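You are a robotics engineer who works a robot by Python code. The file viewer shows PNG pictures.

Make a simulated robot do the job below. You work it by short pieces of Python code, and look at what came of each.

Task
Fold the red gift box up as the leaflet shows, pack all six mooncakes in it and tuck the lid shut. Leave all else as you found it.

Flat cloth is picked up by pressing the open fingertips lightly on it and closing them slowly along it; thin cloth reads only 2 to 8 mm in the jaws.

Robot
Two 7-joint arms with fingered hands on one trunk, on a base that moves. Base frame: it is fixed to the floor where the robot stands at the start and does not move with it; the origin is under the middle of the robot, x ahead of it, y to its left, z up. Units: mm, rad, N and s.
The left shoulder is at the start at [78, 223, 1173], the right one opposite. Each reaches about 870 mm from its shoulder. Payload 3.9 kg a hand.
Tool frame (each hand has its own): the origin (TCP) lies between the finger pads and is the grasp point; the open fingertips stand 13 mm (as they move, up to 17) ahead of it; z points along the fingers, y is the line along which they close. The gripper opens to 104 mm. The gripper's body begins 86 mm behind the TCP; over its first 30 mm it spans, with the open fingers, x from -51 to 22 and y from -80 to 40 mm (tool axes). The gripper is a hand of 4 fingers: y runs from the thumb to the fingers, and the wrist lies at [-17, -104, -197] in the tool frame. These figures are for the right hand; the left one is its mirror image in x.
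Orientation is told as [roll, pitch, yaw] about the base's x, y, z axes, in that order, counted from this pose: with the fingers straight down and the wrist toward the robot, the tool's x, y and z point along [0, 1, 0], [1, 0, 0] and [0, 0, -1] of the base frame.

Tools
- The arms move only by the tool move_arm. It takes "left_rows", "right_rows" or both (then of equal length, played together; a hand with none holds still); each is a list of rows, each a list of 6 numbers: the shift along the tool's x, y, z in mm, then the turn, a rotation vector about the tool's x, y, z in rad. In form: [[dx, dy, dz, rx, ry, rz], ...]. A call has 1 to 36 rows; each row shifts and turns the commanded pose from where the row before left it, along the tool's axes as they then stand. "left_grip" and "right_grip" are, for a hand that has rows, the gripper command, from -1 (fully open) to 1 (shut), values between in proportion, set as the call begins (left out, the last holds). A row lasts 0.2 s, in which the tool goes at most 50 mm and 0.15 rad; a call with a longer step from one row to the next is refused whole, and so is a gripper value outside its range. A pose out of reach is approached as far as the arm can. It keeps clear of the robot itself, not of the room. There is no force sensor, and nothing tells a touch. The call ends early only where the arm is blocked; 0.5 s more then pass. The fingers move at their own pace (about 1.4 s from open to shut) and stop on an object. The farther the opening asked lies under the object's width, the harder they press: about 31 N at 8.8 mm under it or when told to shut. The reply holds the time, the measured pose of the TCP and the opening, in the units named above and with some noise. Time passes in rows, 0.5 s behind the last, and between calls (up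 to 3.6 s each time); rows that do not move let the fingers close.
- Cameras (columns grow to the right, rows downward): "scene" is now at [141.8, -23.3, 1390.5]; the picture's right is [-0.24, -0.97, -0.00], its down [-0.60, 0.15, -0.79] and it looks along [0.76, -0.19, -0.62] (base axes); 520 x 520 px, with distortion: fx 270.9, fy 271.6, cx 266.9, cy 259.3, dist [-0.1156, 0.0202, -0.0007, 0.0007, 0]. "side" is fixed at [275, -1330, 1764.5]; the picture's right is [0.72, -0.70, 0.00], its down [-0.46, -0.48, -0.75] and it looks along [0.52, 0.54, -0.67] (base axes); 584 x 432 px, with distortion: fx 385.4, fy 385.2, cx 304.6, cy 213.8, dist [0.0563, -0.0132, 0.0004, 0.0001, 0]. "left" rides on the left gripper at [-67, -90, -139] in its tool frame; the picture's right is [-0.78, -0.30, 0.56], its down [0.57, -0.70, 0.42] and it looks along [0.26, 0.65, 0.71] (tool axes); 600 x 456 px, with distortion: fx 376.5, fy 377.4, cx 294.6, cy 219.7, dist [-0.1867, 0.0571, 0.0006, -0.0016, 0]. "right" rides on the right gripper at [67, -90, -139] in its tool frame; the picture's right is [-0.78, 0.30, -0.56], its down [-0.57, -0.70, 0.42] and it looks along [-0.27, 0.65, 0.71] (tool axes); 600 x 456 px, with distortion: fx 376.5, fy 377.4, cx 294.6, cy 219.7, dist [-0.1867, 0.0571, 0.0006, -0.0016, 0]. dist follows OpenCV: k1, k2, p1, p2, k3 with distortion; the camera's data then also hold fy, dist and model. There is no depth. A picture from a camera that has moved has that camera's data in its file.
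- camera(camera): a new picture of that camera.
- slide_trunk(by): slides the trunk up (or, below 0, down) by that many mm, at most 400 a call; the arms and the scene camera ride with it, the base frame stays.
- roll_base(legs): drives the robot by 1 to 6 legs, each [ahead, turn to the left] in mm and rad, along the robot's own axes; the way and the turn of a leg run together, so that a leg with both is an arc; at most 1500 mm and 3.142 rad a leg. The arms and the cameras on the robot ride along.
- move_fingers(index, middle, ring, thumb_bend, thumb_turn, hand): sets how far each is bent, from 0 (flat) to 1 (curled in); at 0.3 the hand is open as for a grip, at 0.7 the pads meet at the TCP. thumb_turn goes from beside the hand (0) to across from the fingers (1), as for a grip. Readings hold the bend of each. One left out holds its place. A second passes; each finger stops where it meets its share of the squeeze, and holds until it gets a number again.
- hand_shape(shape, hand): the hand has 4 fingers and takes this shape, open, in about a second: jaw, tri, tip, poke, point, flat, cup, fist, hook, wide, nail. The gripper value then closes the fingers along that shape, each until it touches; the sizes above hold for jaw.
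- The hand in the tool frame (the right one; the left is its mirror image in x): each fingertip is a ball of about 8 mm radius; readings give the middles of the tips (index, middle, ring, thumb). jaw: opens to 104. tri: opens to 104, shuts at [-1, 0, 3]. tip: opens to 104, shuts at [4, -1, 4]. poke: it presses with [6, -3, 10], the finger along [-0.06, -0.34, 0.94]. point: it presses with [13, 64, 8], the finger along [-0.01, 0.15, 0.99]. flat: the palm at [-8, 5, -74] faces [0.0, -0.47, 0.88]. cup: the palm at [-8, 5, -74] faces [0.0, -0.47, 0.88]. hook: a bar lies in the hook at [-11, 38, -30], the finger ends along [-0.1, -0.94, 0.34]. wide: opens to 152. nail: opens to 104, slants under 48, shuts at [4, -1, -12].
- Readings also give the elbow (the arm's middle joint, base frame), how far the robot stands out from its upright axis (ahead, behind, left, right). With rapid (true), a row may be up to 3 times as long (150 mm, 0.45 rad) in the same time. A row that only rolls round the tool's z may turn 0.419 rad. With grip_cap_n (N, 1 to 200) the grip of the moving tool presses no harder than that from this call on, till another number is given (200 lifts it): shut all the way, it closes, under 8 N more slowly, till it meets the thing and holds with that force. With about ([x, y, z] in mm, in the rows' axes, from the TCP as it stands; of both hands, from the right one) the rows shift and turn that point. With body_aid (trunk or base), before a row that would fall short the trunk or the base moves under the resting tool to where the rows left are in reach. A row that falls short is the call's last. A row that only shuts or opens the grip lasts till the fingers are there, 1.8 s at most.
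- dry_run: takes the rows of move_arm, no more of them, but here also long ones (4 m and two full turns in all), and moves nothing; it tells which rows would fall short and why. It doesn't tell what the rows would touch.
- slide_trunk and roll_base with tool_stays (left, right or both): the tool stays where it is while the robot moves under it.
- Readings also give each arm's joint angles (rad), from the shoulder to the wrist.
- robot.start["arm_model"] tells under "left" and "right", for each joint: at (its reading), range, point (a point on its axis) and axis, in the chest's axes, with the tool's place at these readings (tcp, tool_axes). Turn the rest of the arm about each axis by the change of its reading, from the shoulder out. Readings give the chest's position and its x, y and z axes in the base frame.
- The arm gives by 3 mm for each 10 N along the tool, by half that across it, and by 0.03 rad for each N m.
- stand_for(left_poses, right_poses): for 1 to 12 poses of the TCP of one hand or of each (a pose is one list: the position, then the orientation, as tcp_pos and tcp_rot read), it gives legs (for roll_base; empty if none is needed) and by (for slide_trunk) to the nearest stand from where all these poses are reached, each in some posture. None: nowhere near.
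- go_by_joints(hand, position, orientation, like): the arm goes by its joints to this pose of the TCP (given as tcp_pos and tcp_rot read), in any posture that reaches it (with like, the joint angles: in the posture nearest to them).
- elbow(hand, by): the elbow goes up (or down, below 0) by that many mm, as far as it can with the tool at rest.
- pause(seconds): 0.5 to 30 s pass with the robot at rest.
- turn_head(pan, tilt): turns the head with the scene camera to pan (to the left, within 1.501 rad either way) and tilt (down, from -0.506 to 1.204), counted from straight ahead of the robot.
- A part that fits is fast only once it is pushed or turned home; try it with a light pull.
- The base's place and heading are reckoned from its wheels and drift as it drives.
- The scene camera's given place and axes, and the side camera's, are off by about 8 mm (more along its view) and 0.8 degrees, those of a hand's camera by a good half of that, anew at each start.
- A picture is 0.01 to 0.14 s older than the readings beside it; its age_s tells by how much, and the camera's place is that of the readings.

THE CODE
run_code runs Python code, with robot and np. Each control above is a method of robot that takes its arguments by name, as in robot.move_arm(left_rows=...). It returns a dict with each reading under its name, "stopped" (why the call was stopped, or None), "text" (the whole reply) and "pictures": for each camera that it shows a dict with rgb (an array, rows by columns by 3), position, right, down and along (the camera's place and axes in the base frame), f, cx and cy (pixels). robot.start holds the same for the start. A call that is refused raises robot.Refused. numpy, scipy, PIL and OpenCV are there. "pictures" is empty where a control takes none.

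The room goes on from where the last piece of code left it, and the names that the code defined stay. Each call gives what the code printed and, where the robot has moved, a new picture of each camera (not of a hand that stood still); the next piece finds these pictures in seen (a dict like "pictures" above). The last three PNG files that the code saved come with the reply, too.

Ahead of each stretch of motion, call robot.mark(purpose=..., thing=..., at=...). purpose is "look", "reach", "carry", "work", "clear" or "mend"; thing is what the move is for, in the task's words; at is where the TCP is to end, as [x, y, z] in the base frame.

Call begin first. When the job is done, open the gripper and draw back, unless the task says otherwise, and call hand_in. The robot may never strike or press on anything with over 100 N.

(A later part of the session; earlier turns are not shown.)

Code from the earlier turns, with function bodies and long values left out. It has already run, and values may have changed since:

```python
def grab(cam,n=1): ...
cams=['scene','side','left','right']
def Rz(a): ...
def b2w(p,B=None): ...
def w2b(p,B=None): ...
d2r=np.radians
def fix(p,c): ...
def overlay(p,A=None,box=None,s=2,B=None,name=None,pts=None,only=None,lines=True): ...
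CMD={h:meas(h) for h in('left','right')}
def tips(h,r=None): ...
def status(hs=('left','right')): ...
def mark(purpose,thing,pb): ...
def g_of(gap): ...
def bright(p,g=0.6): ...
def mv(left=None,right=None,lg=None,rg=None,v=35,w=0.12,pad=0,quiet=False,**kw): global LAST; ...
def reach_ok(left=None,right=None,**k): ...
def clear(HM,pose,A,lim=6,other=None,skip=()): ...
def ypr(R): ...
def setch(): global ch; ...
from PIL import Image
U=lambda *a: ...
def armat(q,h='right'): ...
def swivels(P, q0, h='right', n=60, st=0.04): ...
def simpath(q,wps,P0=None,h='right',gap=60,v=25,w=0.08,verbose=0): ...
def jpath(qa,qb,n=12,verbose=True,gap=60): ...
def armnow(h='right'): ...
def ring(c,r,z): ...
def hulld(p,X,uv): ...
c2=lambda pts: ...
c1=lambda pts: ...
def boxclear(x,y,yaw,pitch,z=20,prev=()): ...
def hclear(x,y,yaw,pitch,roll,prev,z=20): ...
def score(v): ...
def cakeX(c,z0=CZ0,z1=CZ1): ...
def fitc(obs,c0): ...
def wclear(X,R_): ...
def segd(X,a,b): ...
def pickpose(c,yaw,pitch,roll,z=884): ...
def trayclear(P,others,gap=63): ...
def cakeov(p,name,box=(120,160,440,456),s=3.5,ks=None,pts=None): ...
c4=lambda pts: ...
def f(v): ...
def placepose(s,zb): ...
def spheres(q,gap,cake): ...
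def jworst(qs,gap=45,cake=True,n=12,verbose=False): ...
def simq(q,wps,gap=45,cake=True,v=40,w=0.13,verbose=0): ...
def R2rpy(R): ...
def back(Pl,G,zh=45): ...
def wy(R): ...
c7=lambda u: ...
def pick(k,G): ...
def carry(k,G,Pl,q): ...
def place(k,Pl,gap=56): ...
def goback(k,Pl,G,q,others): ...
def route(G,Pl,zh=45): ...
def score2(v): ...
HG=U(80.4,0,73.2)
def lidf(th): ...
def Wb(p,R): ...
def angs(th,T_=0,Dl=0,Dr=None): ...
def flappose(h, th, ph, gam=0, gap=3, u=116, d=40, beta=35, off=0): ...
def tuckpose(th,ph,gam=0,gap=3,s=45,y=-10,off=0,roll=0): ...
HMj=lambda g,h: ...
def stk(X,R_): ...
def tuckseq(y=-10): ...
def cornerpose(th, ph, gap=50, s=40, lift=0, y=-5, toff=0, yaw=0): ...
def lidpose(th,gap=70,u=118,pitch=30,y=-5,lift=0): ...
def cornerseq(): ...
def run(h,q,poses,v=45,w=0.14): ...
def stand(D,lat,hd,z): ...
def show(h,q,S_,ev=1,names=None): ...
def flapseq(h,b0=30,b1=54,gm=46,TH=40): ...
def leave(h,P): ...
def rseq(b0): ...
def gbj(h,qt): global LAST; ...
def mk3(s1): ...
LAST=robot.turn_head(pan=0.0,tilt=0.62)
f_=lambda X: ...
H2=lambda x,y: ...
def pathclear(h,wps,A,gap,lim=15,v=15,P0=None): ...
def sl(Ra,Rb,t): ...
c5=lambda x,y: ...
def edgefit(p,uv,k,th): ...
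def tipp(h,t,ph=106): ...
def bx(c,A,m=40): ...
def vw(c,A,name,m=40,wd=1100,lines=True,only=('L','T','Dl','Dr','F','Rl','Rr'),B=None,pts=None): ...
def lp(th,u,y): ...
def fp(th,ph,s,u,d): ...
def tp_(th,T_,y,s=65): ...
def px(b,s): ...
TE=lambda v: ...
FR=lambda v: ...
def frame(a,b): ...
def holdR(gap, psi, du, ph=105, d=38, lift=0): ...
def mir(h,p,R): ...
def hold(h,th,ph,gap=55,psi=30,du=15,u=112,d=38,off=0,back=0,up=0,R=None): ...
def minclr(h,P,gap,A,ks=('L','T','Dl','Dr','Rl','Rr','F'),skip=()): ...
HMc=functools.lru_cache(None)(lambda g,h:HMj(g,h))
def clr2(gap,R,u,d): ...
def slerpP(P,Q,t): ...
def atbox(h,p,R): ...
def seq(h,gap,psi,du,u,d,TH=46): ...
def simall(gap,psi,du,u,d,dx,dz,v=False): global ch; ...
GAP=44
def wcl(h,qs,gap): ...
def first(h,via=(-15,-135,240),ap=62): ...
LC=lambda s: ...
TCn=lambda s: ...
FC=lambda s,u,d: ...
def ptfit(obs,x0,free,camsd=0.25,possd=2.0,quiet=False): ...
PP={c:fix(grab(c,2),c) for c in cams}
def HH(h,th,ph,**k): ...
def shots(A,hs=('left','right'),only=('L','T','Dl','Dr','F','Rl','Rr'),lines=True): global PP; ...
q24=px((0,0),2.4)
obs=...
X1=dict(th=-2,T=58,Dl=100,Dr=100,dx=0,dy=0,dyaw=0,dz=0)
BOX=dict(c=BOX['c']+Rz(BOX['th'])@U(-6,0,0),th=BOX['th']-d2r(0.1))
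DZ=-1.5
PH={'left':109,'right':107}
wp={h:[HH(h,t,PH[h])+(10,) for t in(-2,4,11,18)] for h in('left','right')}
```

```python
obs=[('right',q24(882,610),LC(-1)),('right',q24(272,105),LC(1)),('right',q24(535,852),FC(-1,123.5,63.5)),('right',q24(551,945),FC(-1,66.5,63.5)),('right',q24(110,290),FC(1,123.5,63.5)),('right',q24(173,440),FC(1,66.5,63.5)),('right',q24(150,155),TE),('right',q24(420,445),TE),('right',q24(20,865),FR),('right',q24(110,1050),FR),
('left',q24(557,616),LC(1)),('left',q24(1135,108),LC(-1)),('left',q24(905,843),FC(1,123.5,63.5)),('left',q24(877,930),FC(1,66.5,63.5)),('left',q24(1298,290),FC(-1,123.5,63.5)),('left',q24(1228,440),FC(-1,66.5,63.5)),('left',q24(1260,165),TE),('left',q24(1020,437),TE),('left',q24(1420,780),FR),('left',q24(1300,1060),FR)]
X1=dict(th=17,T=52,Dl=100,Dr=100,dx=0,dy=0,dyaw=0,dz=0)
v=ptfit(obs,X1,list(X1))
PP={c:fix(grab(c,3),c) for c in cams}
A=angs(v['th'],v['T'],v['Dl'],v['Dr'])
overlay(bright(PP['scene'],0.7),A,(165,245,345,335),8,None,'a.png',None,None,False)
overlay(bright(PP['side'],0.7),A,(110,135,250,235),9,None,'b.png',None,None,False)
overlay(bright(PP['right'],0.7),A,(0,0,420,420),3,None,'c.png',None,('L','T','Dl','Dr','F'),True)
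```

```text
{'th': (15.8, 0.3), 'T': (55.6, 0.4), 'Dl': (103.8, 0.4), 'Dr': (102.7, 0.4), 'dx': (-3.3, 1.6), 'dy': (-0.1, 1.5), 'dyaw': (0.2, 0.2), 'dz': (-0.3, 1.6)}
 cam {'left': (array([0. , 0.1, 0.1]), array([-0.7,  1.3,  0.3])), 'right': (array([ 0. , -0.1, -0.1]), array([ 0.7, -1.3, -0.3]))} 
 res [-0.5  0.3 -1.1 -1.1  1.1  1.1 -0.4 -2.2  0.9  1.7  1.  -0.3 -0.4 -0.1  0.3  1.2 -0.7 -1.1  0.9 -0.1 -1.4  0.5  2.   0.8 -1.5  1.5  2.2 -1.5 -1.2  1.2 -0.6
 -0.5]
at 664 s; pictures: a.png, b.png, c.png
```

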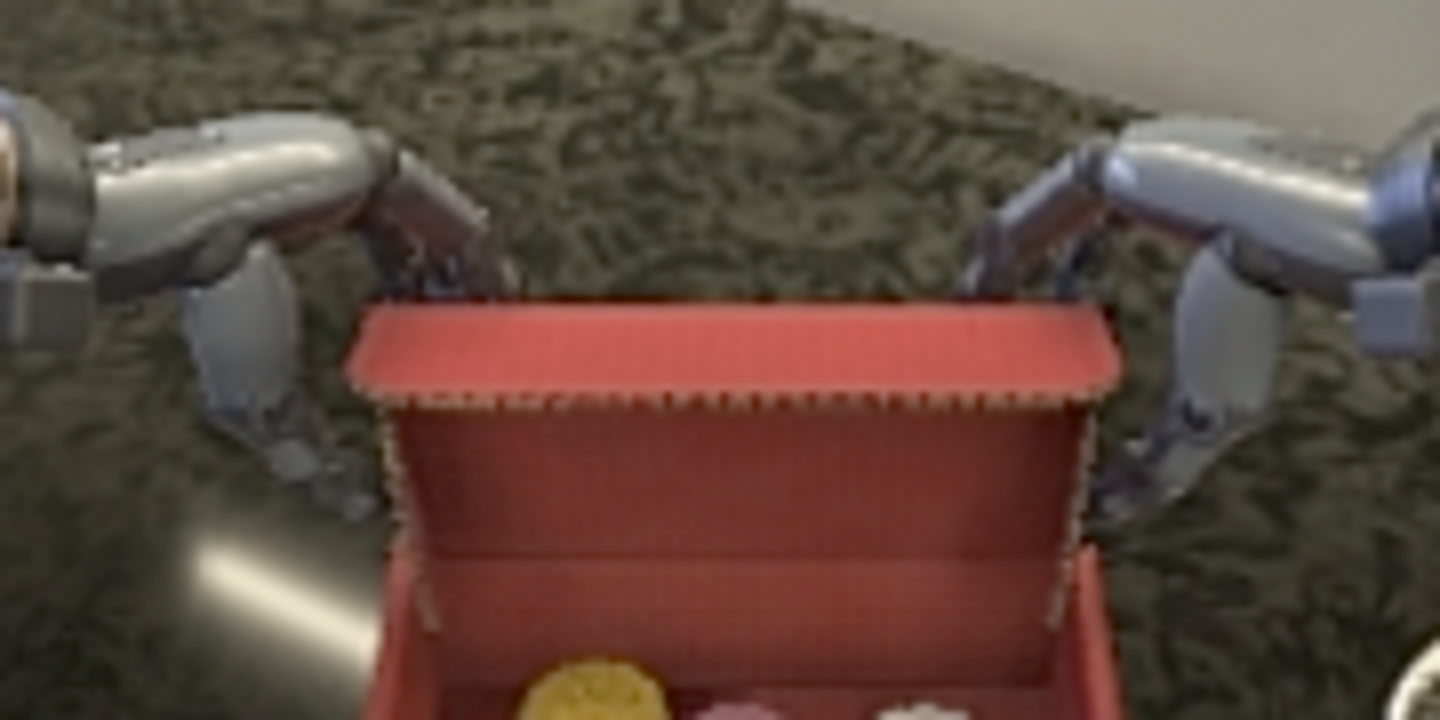

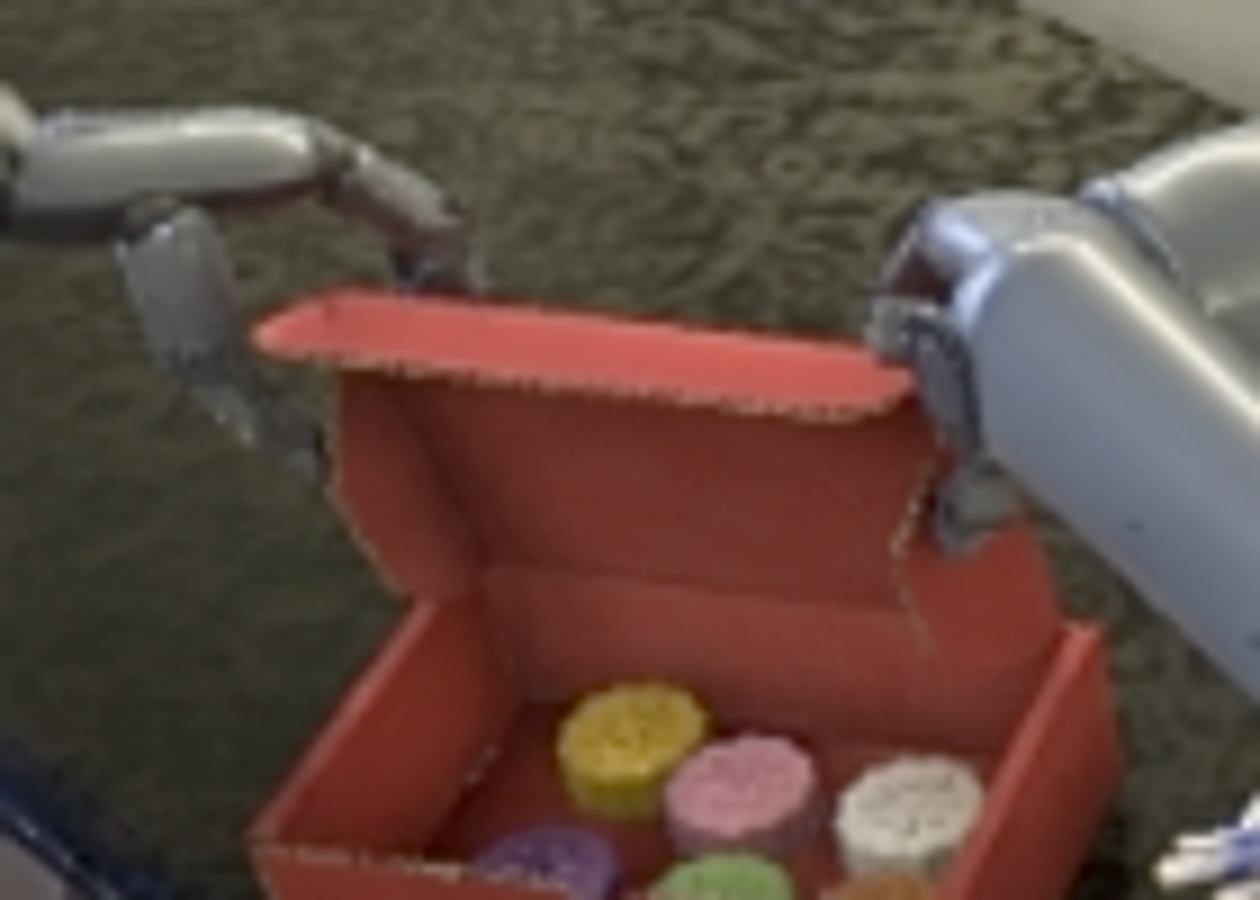

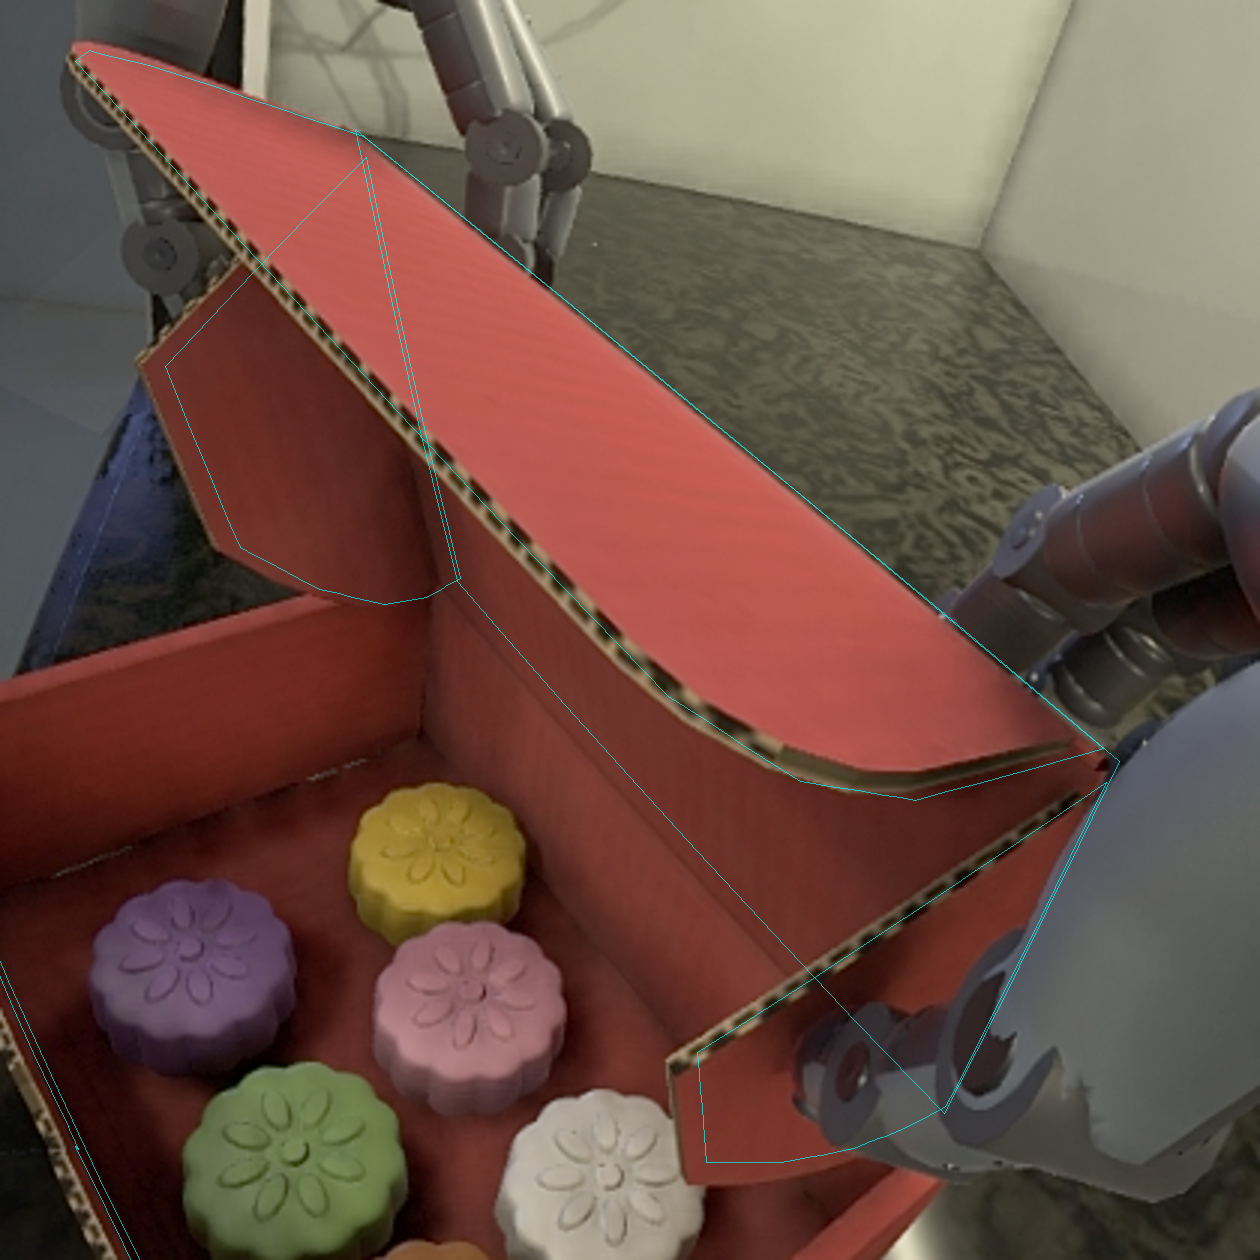

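```python
setch()
wp={h:[HH(h,t,PH[h]-(t-18)/34*4)+(12,) for t in(26,34,43,52)] for h in('left','right')}
good=True
for h in wp:
    r=run(h,np.array(LAST[h+'_joint angles']),wp[h],12,0.08); w_=wcl(h,r[6],GAP); print(h,r[1:6],r[0].round(2),w_,clear(HMc(GAP,h),wp[h][-1],angs(52,56,102),14)); good&=w_['stk']>20 and r[1]>0.2
if good and reach_ok(left=wp['left'],right=wp['right'],w=0.08):
    mark('work','lid of the gift box',w2b(wp['right'][-1][0]))
    mv(left=wp['left'],right=wp['right'],w=0.08)
    shots(angs(51,56,100)); armnow('left'); armnow('right')
```

```text
left (0.48, 0.0, 411, 462, 0.14) [ 0.1  0.9 -0.6  2.   0.4 -0.2  0.4] {'stk': 262, 'counter': 103, 'hood': 516, 'basket': 247, 'sticks': 252} thumbtip/Dl -1, indextip/L -1, index/L 5, middletip/L 8, thumb/Dl 8, thenar/T 10, thumb/T 11, index/T 13
right (0.5, 0.0, 413, 462, 0.14) [ 0.1  0.8 -0.6  2.   0.3 -0.2  0.4] {'stk': 30, 'counter': 103, 'hood': 317, 'basket': 49, 'sticks': 31} indextip/L -1, thumbtip/Dr 1, index/L 5, middletip/L 8, thumb/Dr 9, thenar/T 11, thumb/T 12, index/T 13
left tcp [-22.4 101.7 135.6] err [-3.5  1.5 -0.1] [ 0.5 -0.3 -0.9] gap 43.4 tips [[-9.9, 78.9, 151.7], [3.4, 94.0, 152.3], [14.2, 111.7, 154.8], [-37.5, 114.6, 112.4]] elbow [-473.  427.  228.]
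right tcp [-22.1 -98.2 137.1] err [-3.3  3.3  1.4] [-0.2 -0.5  0.2] gap 43.1 tips [[-8.8, -75.6, 153.0], [3.4, -90.8, 154.0], [15.1, -109.2, 156.3], [-38.8, -112.3, 114.0]] elbow [-468. -429.  219.]
left [ 575.8 -360.   997.6] [0.1, 0.88, -0.59, 2.03, 0.43, -0.18, 0.32] elbow [20.7, -339.7, 1090.2] gap 43.4 {'box': 29, 'leaf': 644, 'basket': 249, 'counter': 102, 'backwall': 526, 'hood': 570, 'sticks': 254}
right [ 687.  -526.1  999.1] [0.13, 0.82, -0.64, 2.01, 0.28, -0.22, 0.44] elbow [499.6, -1049.2, 1080.7] gap 43.1 {'box': 31, 'leaf': 201, 'basket': 53, 'counter': 103, 'backwall': 422, 'hood': 407, 'sticks': 32}
at 667 s; pictures: scene, right, left, side, a.png, b.png, c.png
```

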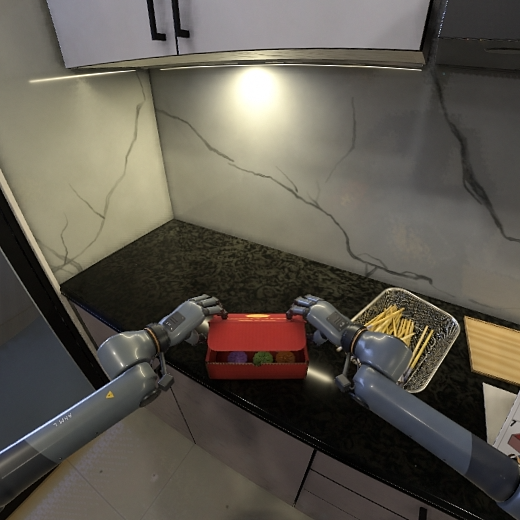

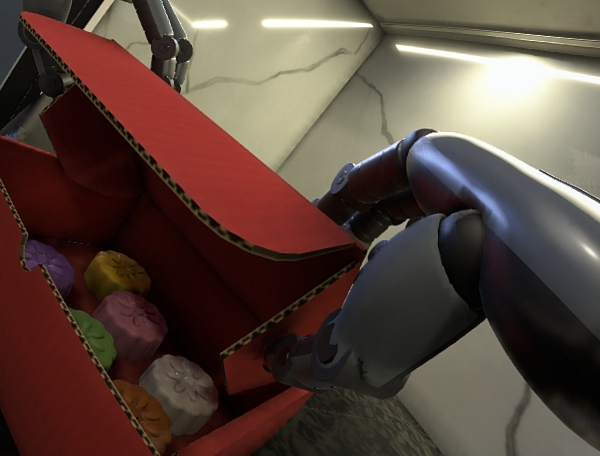

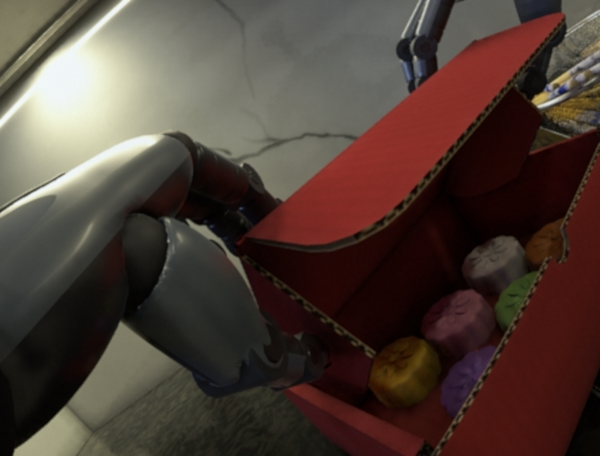

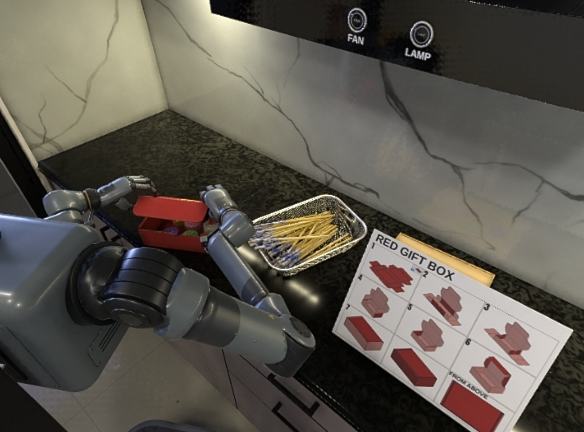

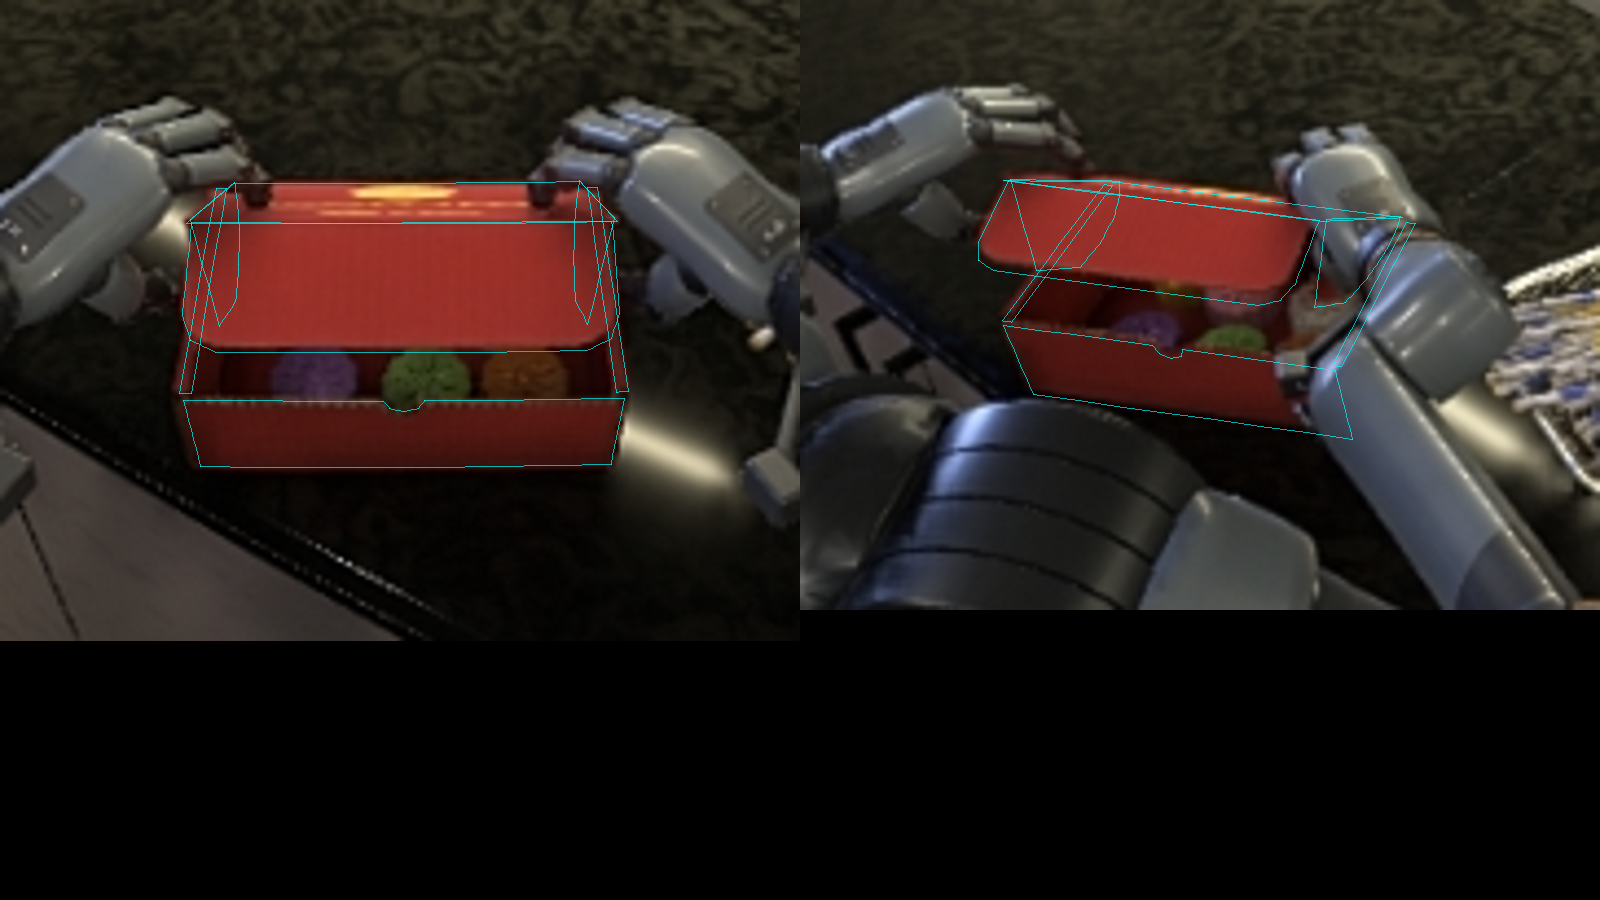

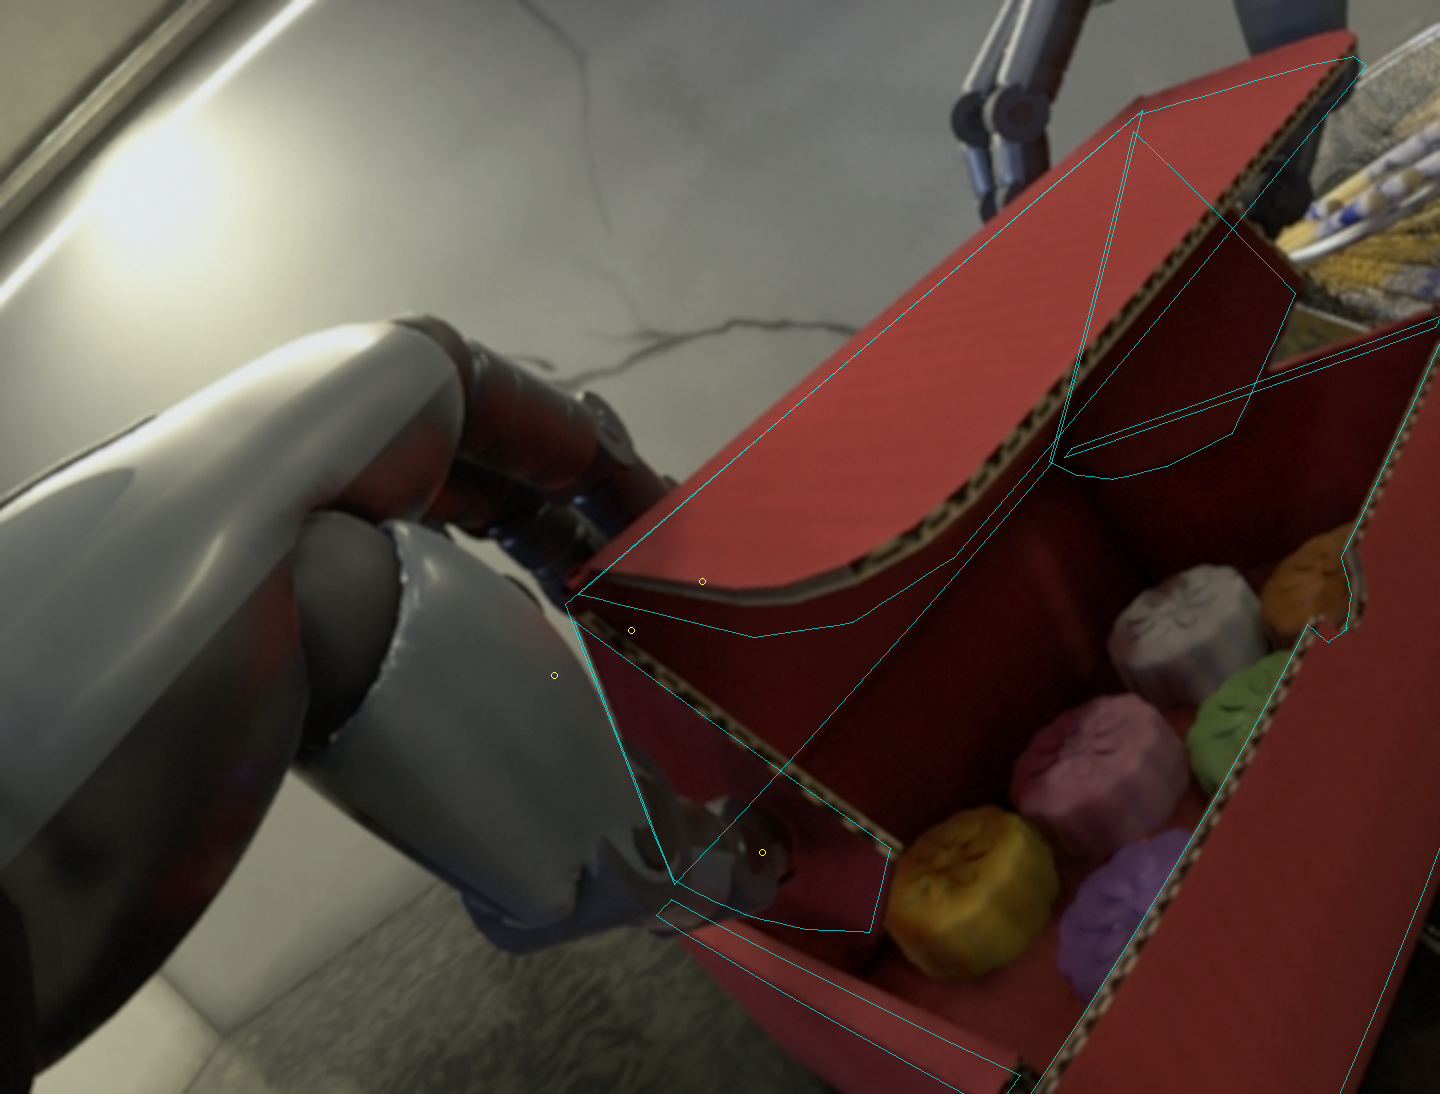

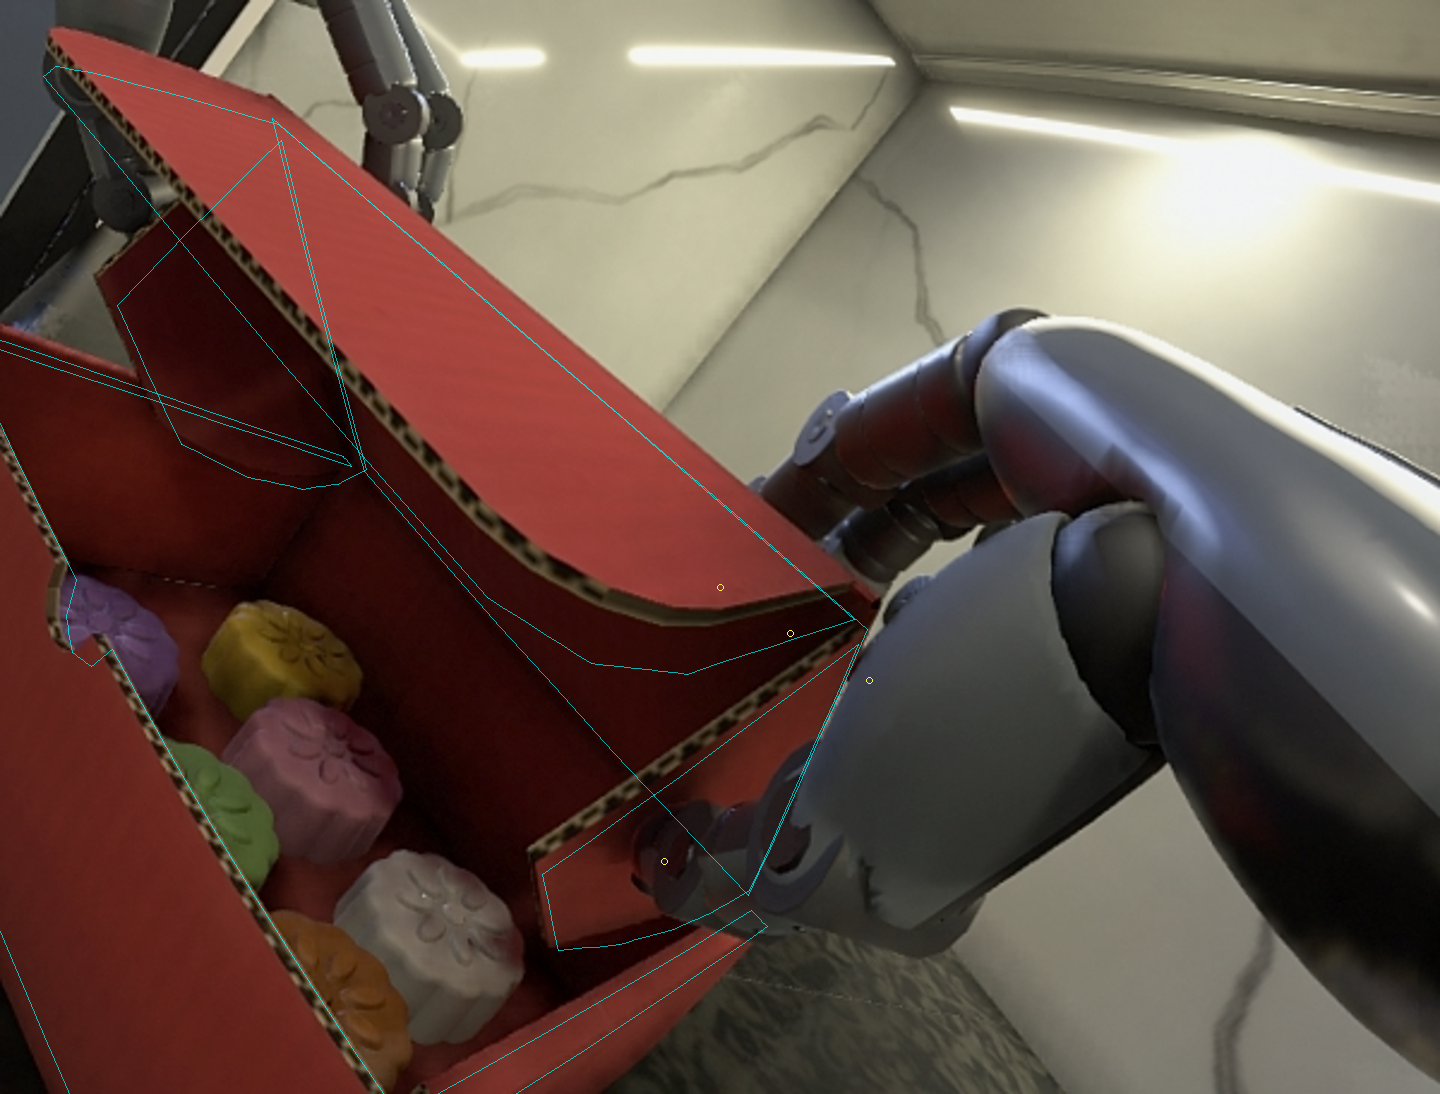

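```python
obs=[('right',q24(875,600),LC(-1)),('right',q24(270,97),LC(1)),('right',q24(530,853),FC(-1,123.5,63.5)),('right',q24(97,273),FC(1,123.5,63.5)),('right',q24(140,152),TE),('right',q24(420,445),TE),('right',q24(30,490),FR),('right',q24(200,790),FR),('right',q24(340,1020),FR),
('left',q24(568,585),LC(1)),('left',q24(1143,99),LC(-1)),('left',q24(900,848),FC(1,123.5,63.5)),('left',q24(1303,278),FC(-1,123.5,63.5)),('left',q24(1270,150),TE),('left',q24(1020,430),TE),('left',q24(1410,410),FR),('left',q24(1220,795),FR),('left',q24(1080,1030),FR)]
X1=dict(th=50,T=55,Dl=100,Dr=100,dx=0,dy=0,dyaw=0,dz=0)
v=ptfit(obs,X1,list(X1))
B2=dict(c=BOX['c']+Rz(BOX['th'])@U(v['dx'],v['dy'],v['dz']),th=BOX['th']+d2r(v['dyaw']))
print('crease',w2b(b2w(lp(v['th'],154.5,0),B2)),'tuck tip',w2b(b2w(tp_(v['th'],v['T'],0),B2)),'rim',w2b(b2w(U(-80.7,0,71.7),B2)))
for h in('left','right'): print(h,'index over lid',[(round(float((t-HG)@lidf(v['th'])[0]),1),round(float(-(w2b(b2w(t),B2)-HG)@lidf(v['th'])[1]),1)) for t in tips(h)])
overlay(bright(PP['right'],0.55),angs(v['th'],v['T'],v['Dl'],v['Dr']),(0,0,420,456),2.8,B2,'a.png',None,('L','T','Dl','Dr','F','Rl','Rr'),True)
overlay(bright(PP['left'],0.55),angs(v['th'],v['T'],v['Dl'],v['Dr']),(180,0,600,456),2.8,B2,'b.png',None,('L','T','Dl','Dr','F','Rl','Rr'),True)
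```

```text
{'th': (51.2, 0.2), 'T': (55.4, 0.4), 'Dl': (98.2, 0.5), 'Dr': (101.3, 0.5), 'dx': (-3.2, 1.5), 'dy': (0.2, 1.6), 'dyaw': (0.4, 0.2), 'dz': (4.0, 1.6)}
 cam {'left': (array([-0.2,  0.1, -0. ]), array([-0.6,  1.6,  1. ])), 'right': (array([-0.1,  0.2,  0.1]), array([ 0.6, -1.6, -1. ]))} 
 res [-0.9 -0.2 -1.8 -1.7  2.1 -0.6  1.2  2.2 -2.3  1.5 -0.9  1.9 -0.1  0.4 -0.8  0.8 -1.1 -1.   0.5 -0.6  1.2 -1.1  0.8 -0.1  0.2  0.2]
crease [-43.2  -0.  174. ] tuck tip [-105.5   -0.5  155.4] rim [-83.9  -0.3  75.7]
left index over lid [(119.6, 3.9), (109.6, 12.7), (102.8, 21.5), (116.5, -43.9)]
right index over lid [(119.5, 4.8), (110.7, 13.2), (103.0, 22.2), (118.5, -44.5)]
at 667 s; pictures: a.png, b.png
```

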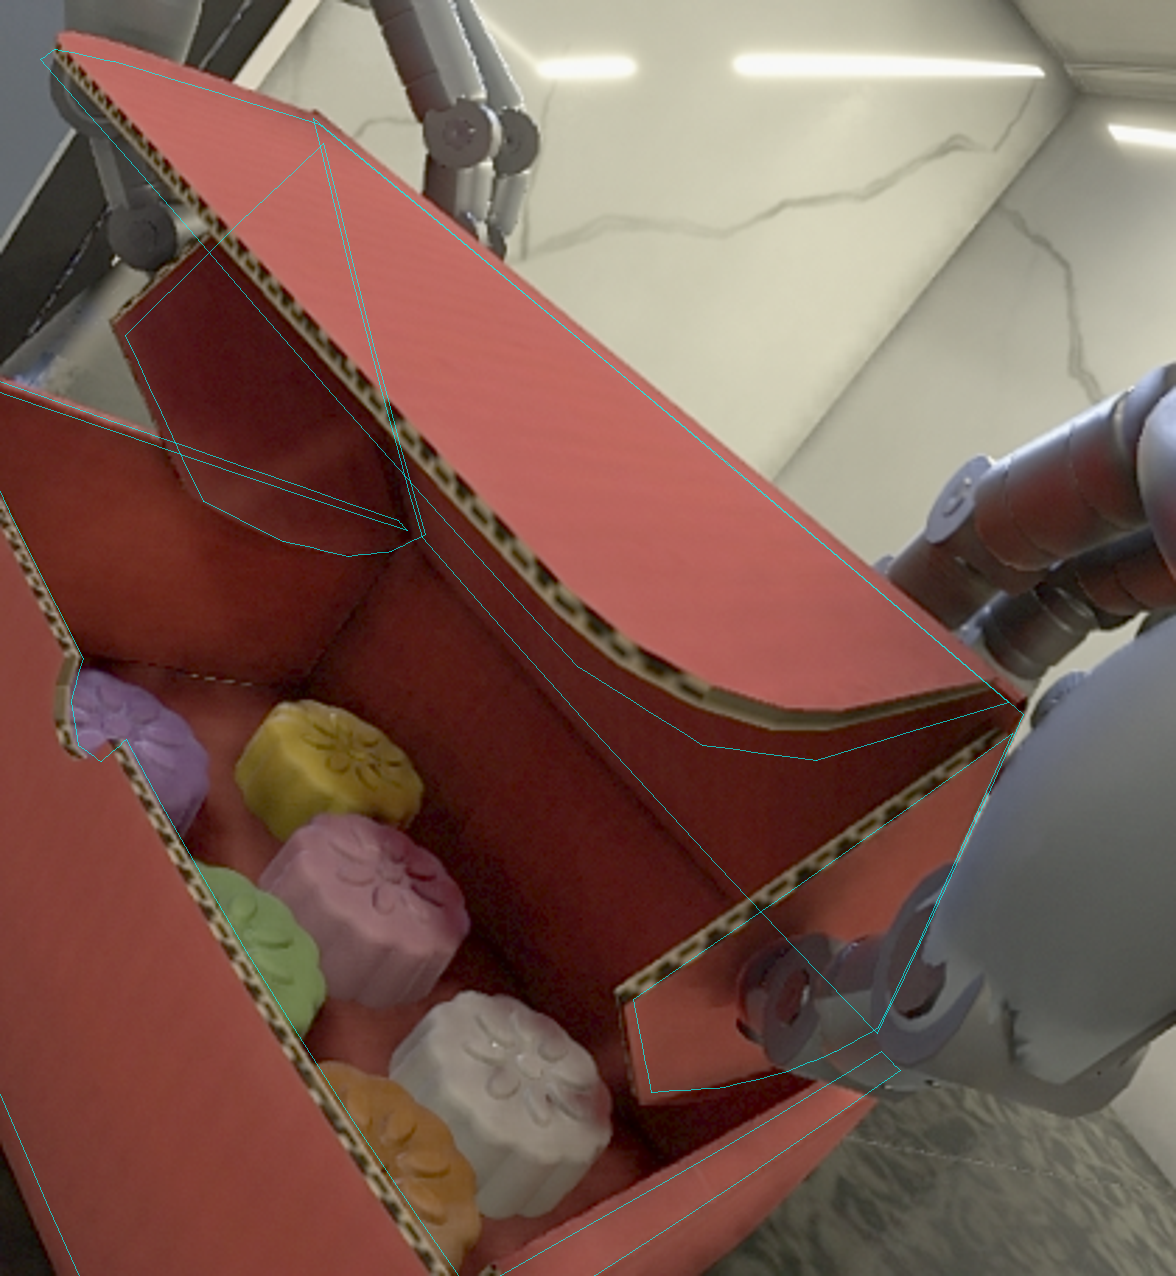

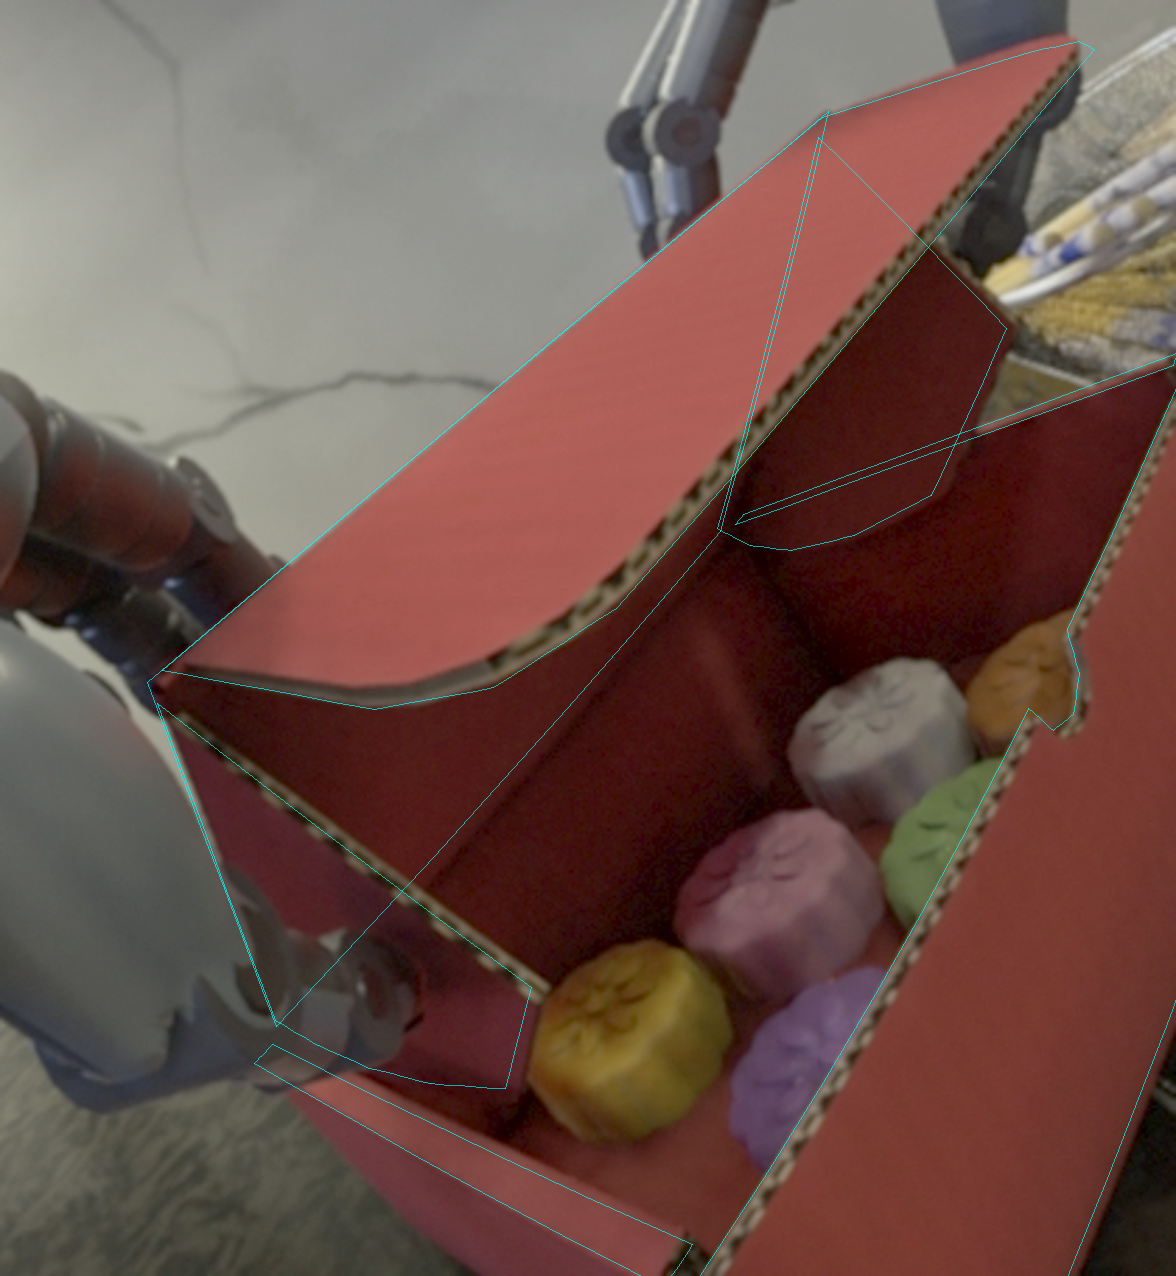

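```python
for h,e in(('left',U(-3.5,1.0,0.5)),('right',U(-3.4,2.0,1.3))): CMD[h]=(CMD[h][0]+Rz(BOX['th'])@e,CMD[h][1])
BOX=dict(c=BOX['c']+Rz(BOX['th'])@U(-3,0.2,0),th=BOX['th']+d2r(0.3)); setch(); status()
bsh=lambda P,*d:(P[0]+Rz(BOX['th'])@U(*d),P[1])
CP=lambda th,ph,**k:cornerpose(th,ph,y=0,**k)
A5=angs(51.3,55.5,95)
pre=CP(51,55,lift=20,toff=20); c0=CMD['right']
w1=bsh(c0,0,-12,14); w2=(b2w(U(-38,-128,196)),slerpP(c0,pre,0.3)[1]); w3=(b2w(U(-48,-70,212)),slerpP(c0,pre,0.68)[1])
go=[w1+(14,),w2+(30,),w3+(35,),pre+(30,)]
print(w2b(pre[0]).round(),ypr(pre[1]) if True else '')
for a,b_ in zip([c0]+go,go): print(pathclear('right',[b_],A5,50,25,v=6,P0=a[:2]))
sq=[(51.5,56,1),(52,68,1),(53,82,1),(54,95,0.5),(55,109,0)]
dn=[(60,109,0),(65,108,0),(69,106,0),(72,104,0)]
qr=np.array(LAST['right_joint angles']); r=run('right',qr,go); print(r[1:6],r[0].round(2),wcl('right',r[6],50)); q=r[0]
LH=(HMc(44,'left'),CMD['left'])
for th,ph,lf in sq+dn:
    P=CP(th,ph,lift=lf); r=run('right',q,[P]); q=r[0]
    print(th,ph,w2b(P[0]).round(),r[1],r[3],q.round(1),'tip',tp_(th,ph,0).round(),clear(HMc(50,'right'),P,angs(th,ph,92),7,LH))
for P in(lidpose(76,pitch=32,y=0,u=120),lidpose(84,pitch=30,y=0,u=120),lidpose(91,pitch=28,y=0,u=120)):
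    r=run('right',q,[P]); q=r[0]; print(w2b(P[0]).round(),r[1],q.round(1),clear(HMc(70,'right'),P,angs(90,88,90),10))
```

```text
left tcp [-18.8 101.6 135.6] err [-0.   0.5 -0.6] [ 0.5 -0.3 -0.9] gap 43.4 tips [[-6.5, 78.8, 151.7], [6.9, 93.8, 152.3], [17.7, 111.4, 154.8], [-33.9, 114.6, 112.4]] elbow [-467.  429.  228.]
right tcp [-19.6 -98.3 137.1] err [0.1 1.3 0.1] [-0.2 -0.5  0.2] gap 43.1 tips [[-6.2, -75.8, 153.0], [5.9, -91.0, 154.0], [17.5, -109.5, 156.3], [-36.4, -112.3, 114.0]] elbow [-468. -427.  219.]
[-53.  -0. 193.] [ 0.  4. -0.]
{'L': (4, 'indextip', [-20.0, -103.0, 140.0]), 'T': (11, 'thenar', [-20.0, -103.0, 140.0]), 'Dr': (-2, 'thumbtip', [-20.0, -103.0, 140.0])}
{'L': (15, 'indextip', [-22.0, -113.0, 156.0]), 'T': (17, 'thumbtip', [-32.0, -123.0, 181.0]), 'Dr': (8, 'thumbtip', [-22.0, -113.0, 156.0])}
{'L': (21, 'thumbtip', [-41.0, -112.0, 200.0]), 'T': (13, 'thumbtip', [-42.0, -107.0, 202.0])}
{'T': (18, 'indextip', [-53.0, -0.0, 193.0]), 'L': (18, 'middletip', [-53.0, -0.0, 193.0])}
(0.24, 0.0, 338, 405, 0.25) [ 0.7  0.3 -0.8  2.   0.1 -1.7  1.1] {'stk': 43, 'counter': 116, 'hood': 298, 'basket': 49, 'sticks': 33}
51.5 56 [-48.   0. 168.] 0.27 432 [ 0.7  0.3 -0.8  1.9  0.2 -1.7  1. ] tip [-103.    0.  150.] middletip/L -2, indextip/L -2, thumbtip/T -1, ringtip/L 1
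52 68 [-47.  -0. 162.] 0.35 416 [ 0.6  0.4 -0.9  1.9  0.1 -1.7  1.1] tip [-98.   0. 136.] middletip/L -2, indextip/L -2, thumbtip/T -1, ringtip/L 1
53 82 [-46.   0. 154.] 0.44 405 [ 0.6  0.4 -0.9  2.  -0.  -1.6  1.1] tip [-89.   0. 120.] indextip/L -2, middletip/L -2, thumbtip/T -1, ringtip/L 1
54 95 [-42.   0. 146.] 0.5 405 [ 0.6  0.4 -1.   1.9 -0.1 -1.5  1.2] tip [-78.   0. 108.] indextip/L -2, middletip/L -2, thumbtip/T -0, ringtip/L 1
55 109 [-35.   0. 137.] 0.54 411 [ 0.6  0.4 -1.   1.9 -0.1 -1.5  1.2] tip [-64.   0.  99.] indextip/L -3, middletip/L -2, ringtip/L 0, thumbtip/T 0
60 109 [-40.  -0. 127.] 0.59 405 [ 0.5  0.4 -1.   1.9 -0.3 -1.4  1.3] tip [-66.   0.  87.] indextip/L -2, middletip/L -2, ringtip/L 0, thumbtip/T 0
65 108 [-45.  -0. 117.] 0.61 402 [ 0.5  0.5 -1.1  1.9 -0.4 -1.3  1.3] tip [-68.   0.  74.] indextip/L -2, middletip/L -2, ringtip/L 0, thumbtip/T 0
69 106 [-49.  -0. 108.] 0.63 402 [ 0.5  0.5 -1.1  1.9 -0.5 -1.3  1.4] tip [-70.   0.  64.] indextip/L -2, middletip/L -2, thumbtip/T 0, ringtip/L 0
72 104 [-52.  -0. 102.] 0.65 404 [ 0.4  0.5 -1.2  1.9 -0.6 -1.3  1.5] tip [-71.   0.  56.] indextip/L -2, middletip/L -2, thumbtip/T 0, ringtip/L 0, thumbtip/F 5
[-72.   0.  92.] 0.63 [ 0.4  0.5 -1.2  1.9 -0.7 -1.3  1.5] 
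[-77.  -0.  77.] 0.65 [ 0.4  0.5 -1.2  1.9 -0.6 -1.3  1.5] 
[-80.   0.  64.] 0.66 [ 0.4  0.5 -1.2  1.9 -0.6 -1.3  1.5] middletip/L -4, indextip/L -4, ringtip/L -1, index/L 10
at 667 s; pictures: none, as the robot has not moved
```

```python
wpr=go+[CP(51.5,57,lift=1)+(10,)]
if reach_ok(right=wpr):
    mark('reach','tuck flap of the lid',w2b(wpr[-1][0]))
    mv(right=wpr,rg=g_of(50),w=0.13)
    shots(angs(51.5,57,95)); armnow('right'); status(['left']); print(LAST['right_fingertips'])
```

```text
right tcp [-46.3  -0.4 168.1] err [ 1.5 -0.4  0.7] [-0.1 -0.4  0. ] gap 50.5 tips [[-15.2, 9.2, 162.3], [-13.9, -11.7, 162.5], [-13.2, -32.5, 166.5], [-79.9, -0.4, 166.3]] elbow [-322. -277.  215.]
right [ 610.1 -459.9 1030.1] [0.66, 0.31, -0.82, 1.9, 0.2, -1.73, 1.03] elbow [536.6, -843.5, 1076.9] gap 50.5 {'box': 68, 'leaf': 240, 'basket': 139, 'counter': 148, 'backwall': 473, 'hood': 336, 'sticks': 134}
left tcp [-19.4 104.3 135.8] err [-0.6  3.2 -0.4] [ 0.4  0.  -0.9] gap 43.1 tips [[-7.0, 81.4, 151.8], [6.3, 96.5, 152.4], [17.2, 114.1, 154.9], [-35.8, 119.0, 113.1]] elbow [-471.  426.  230.]
[[9.6, 31.3, 4.4], [-11.3, 32.6, 4.3], [-32.1, 33.1, 0.4], [0.0, -33.5, 3.2]]
at 671 s; pictures: scene, right, side, a.png, b.png, c.png
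```

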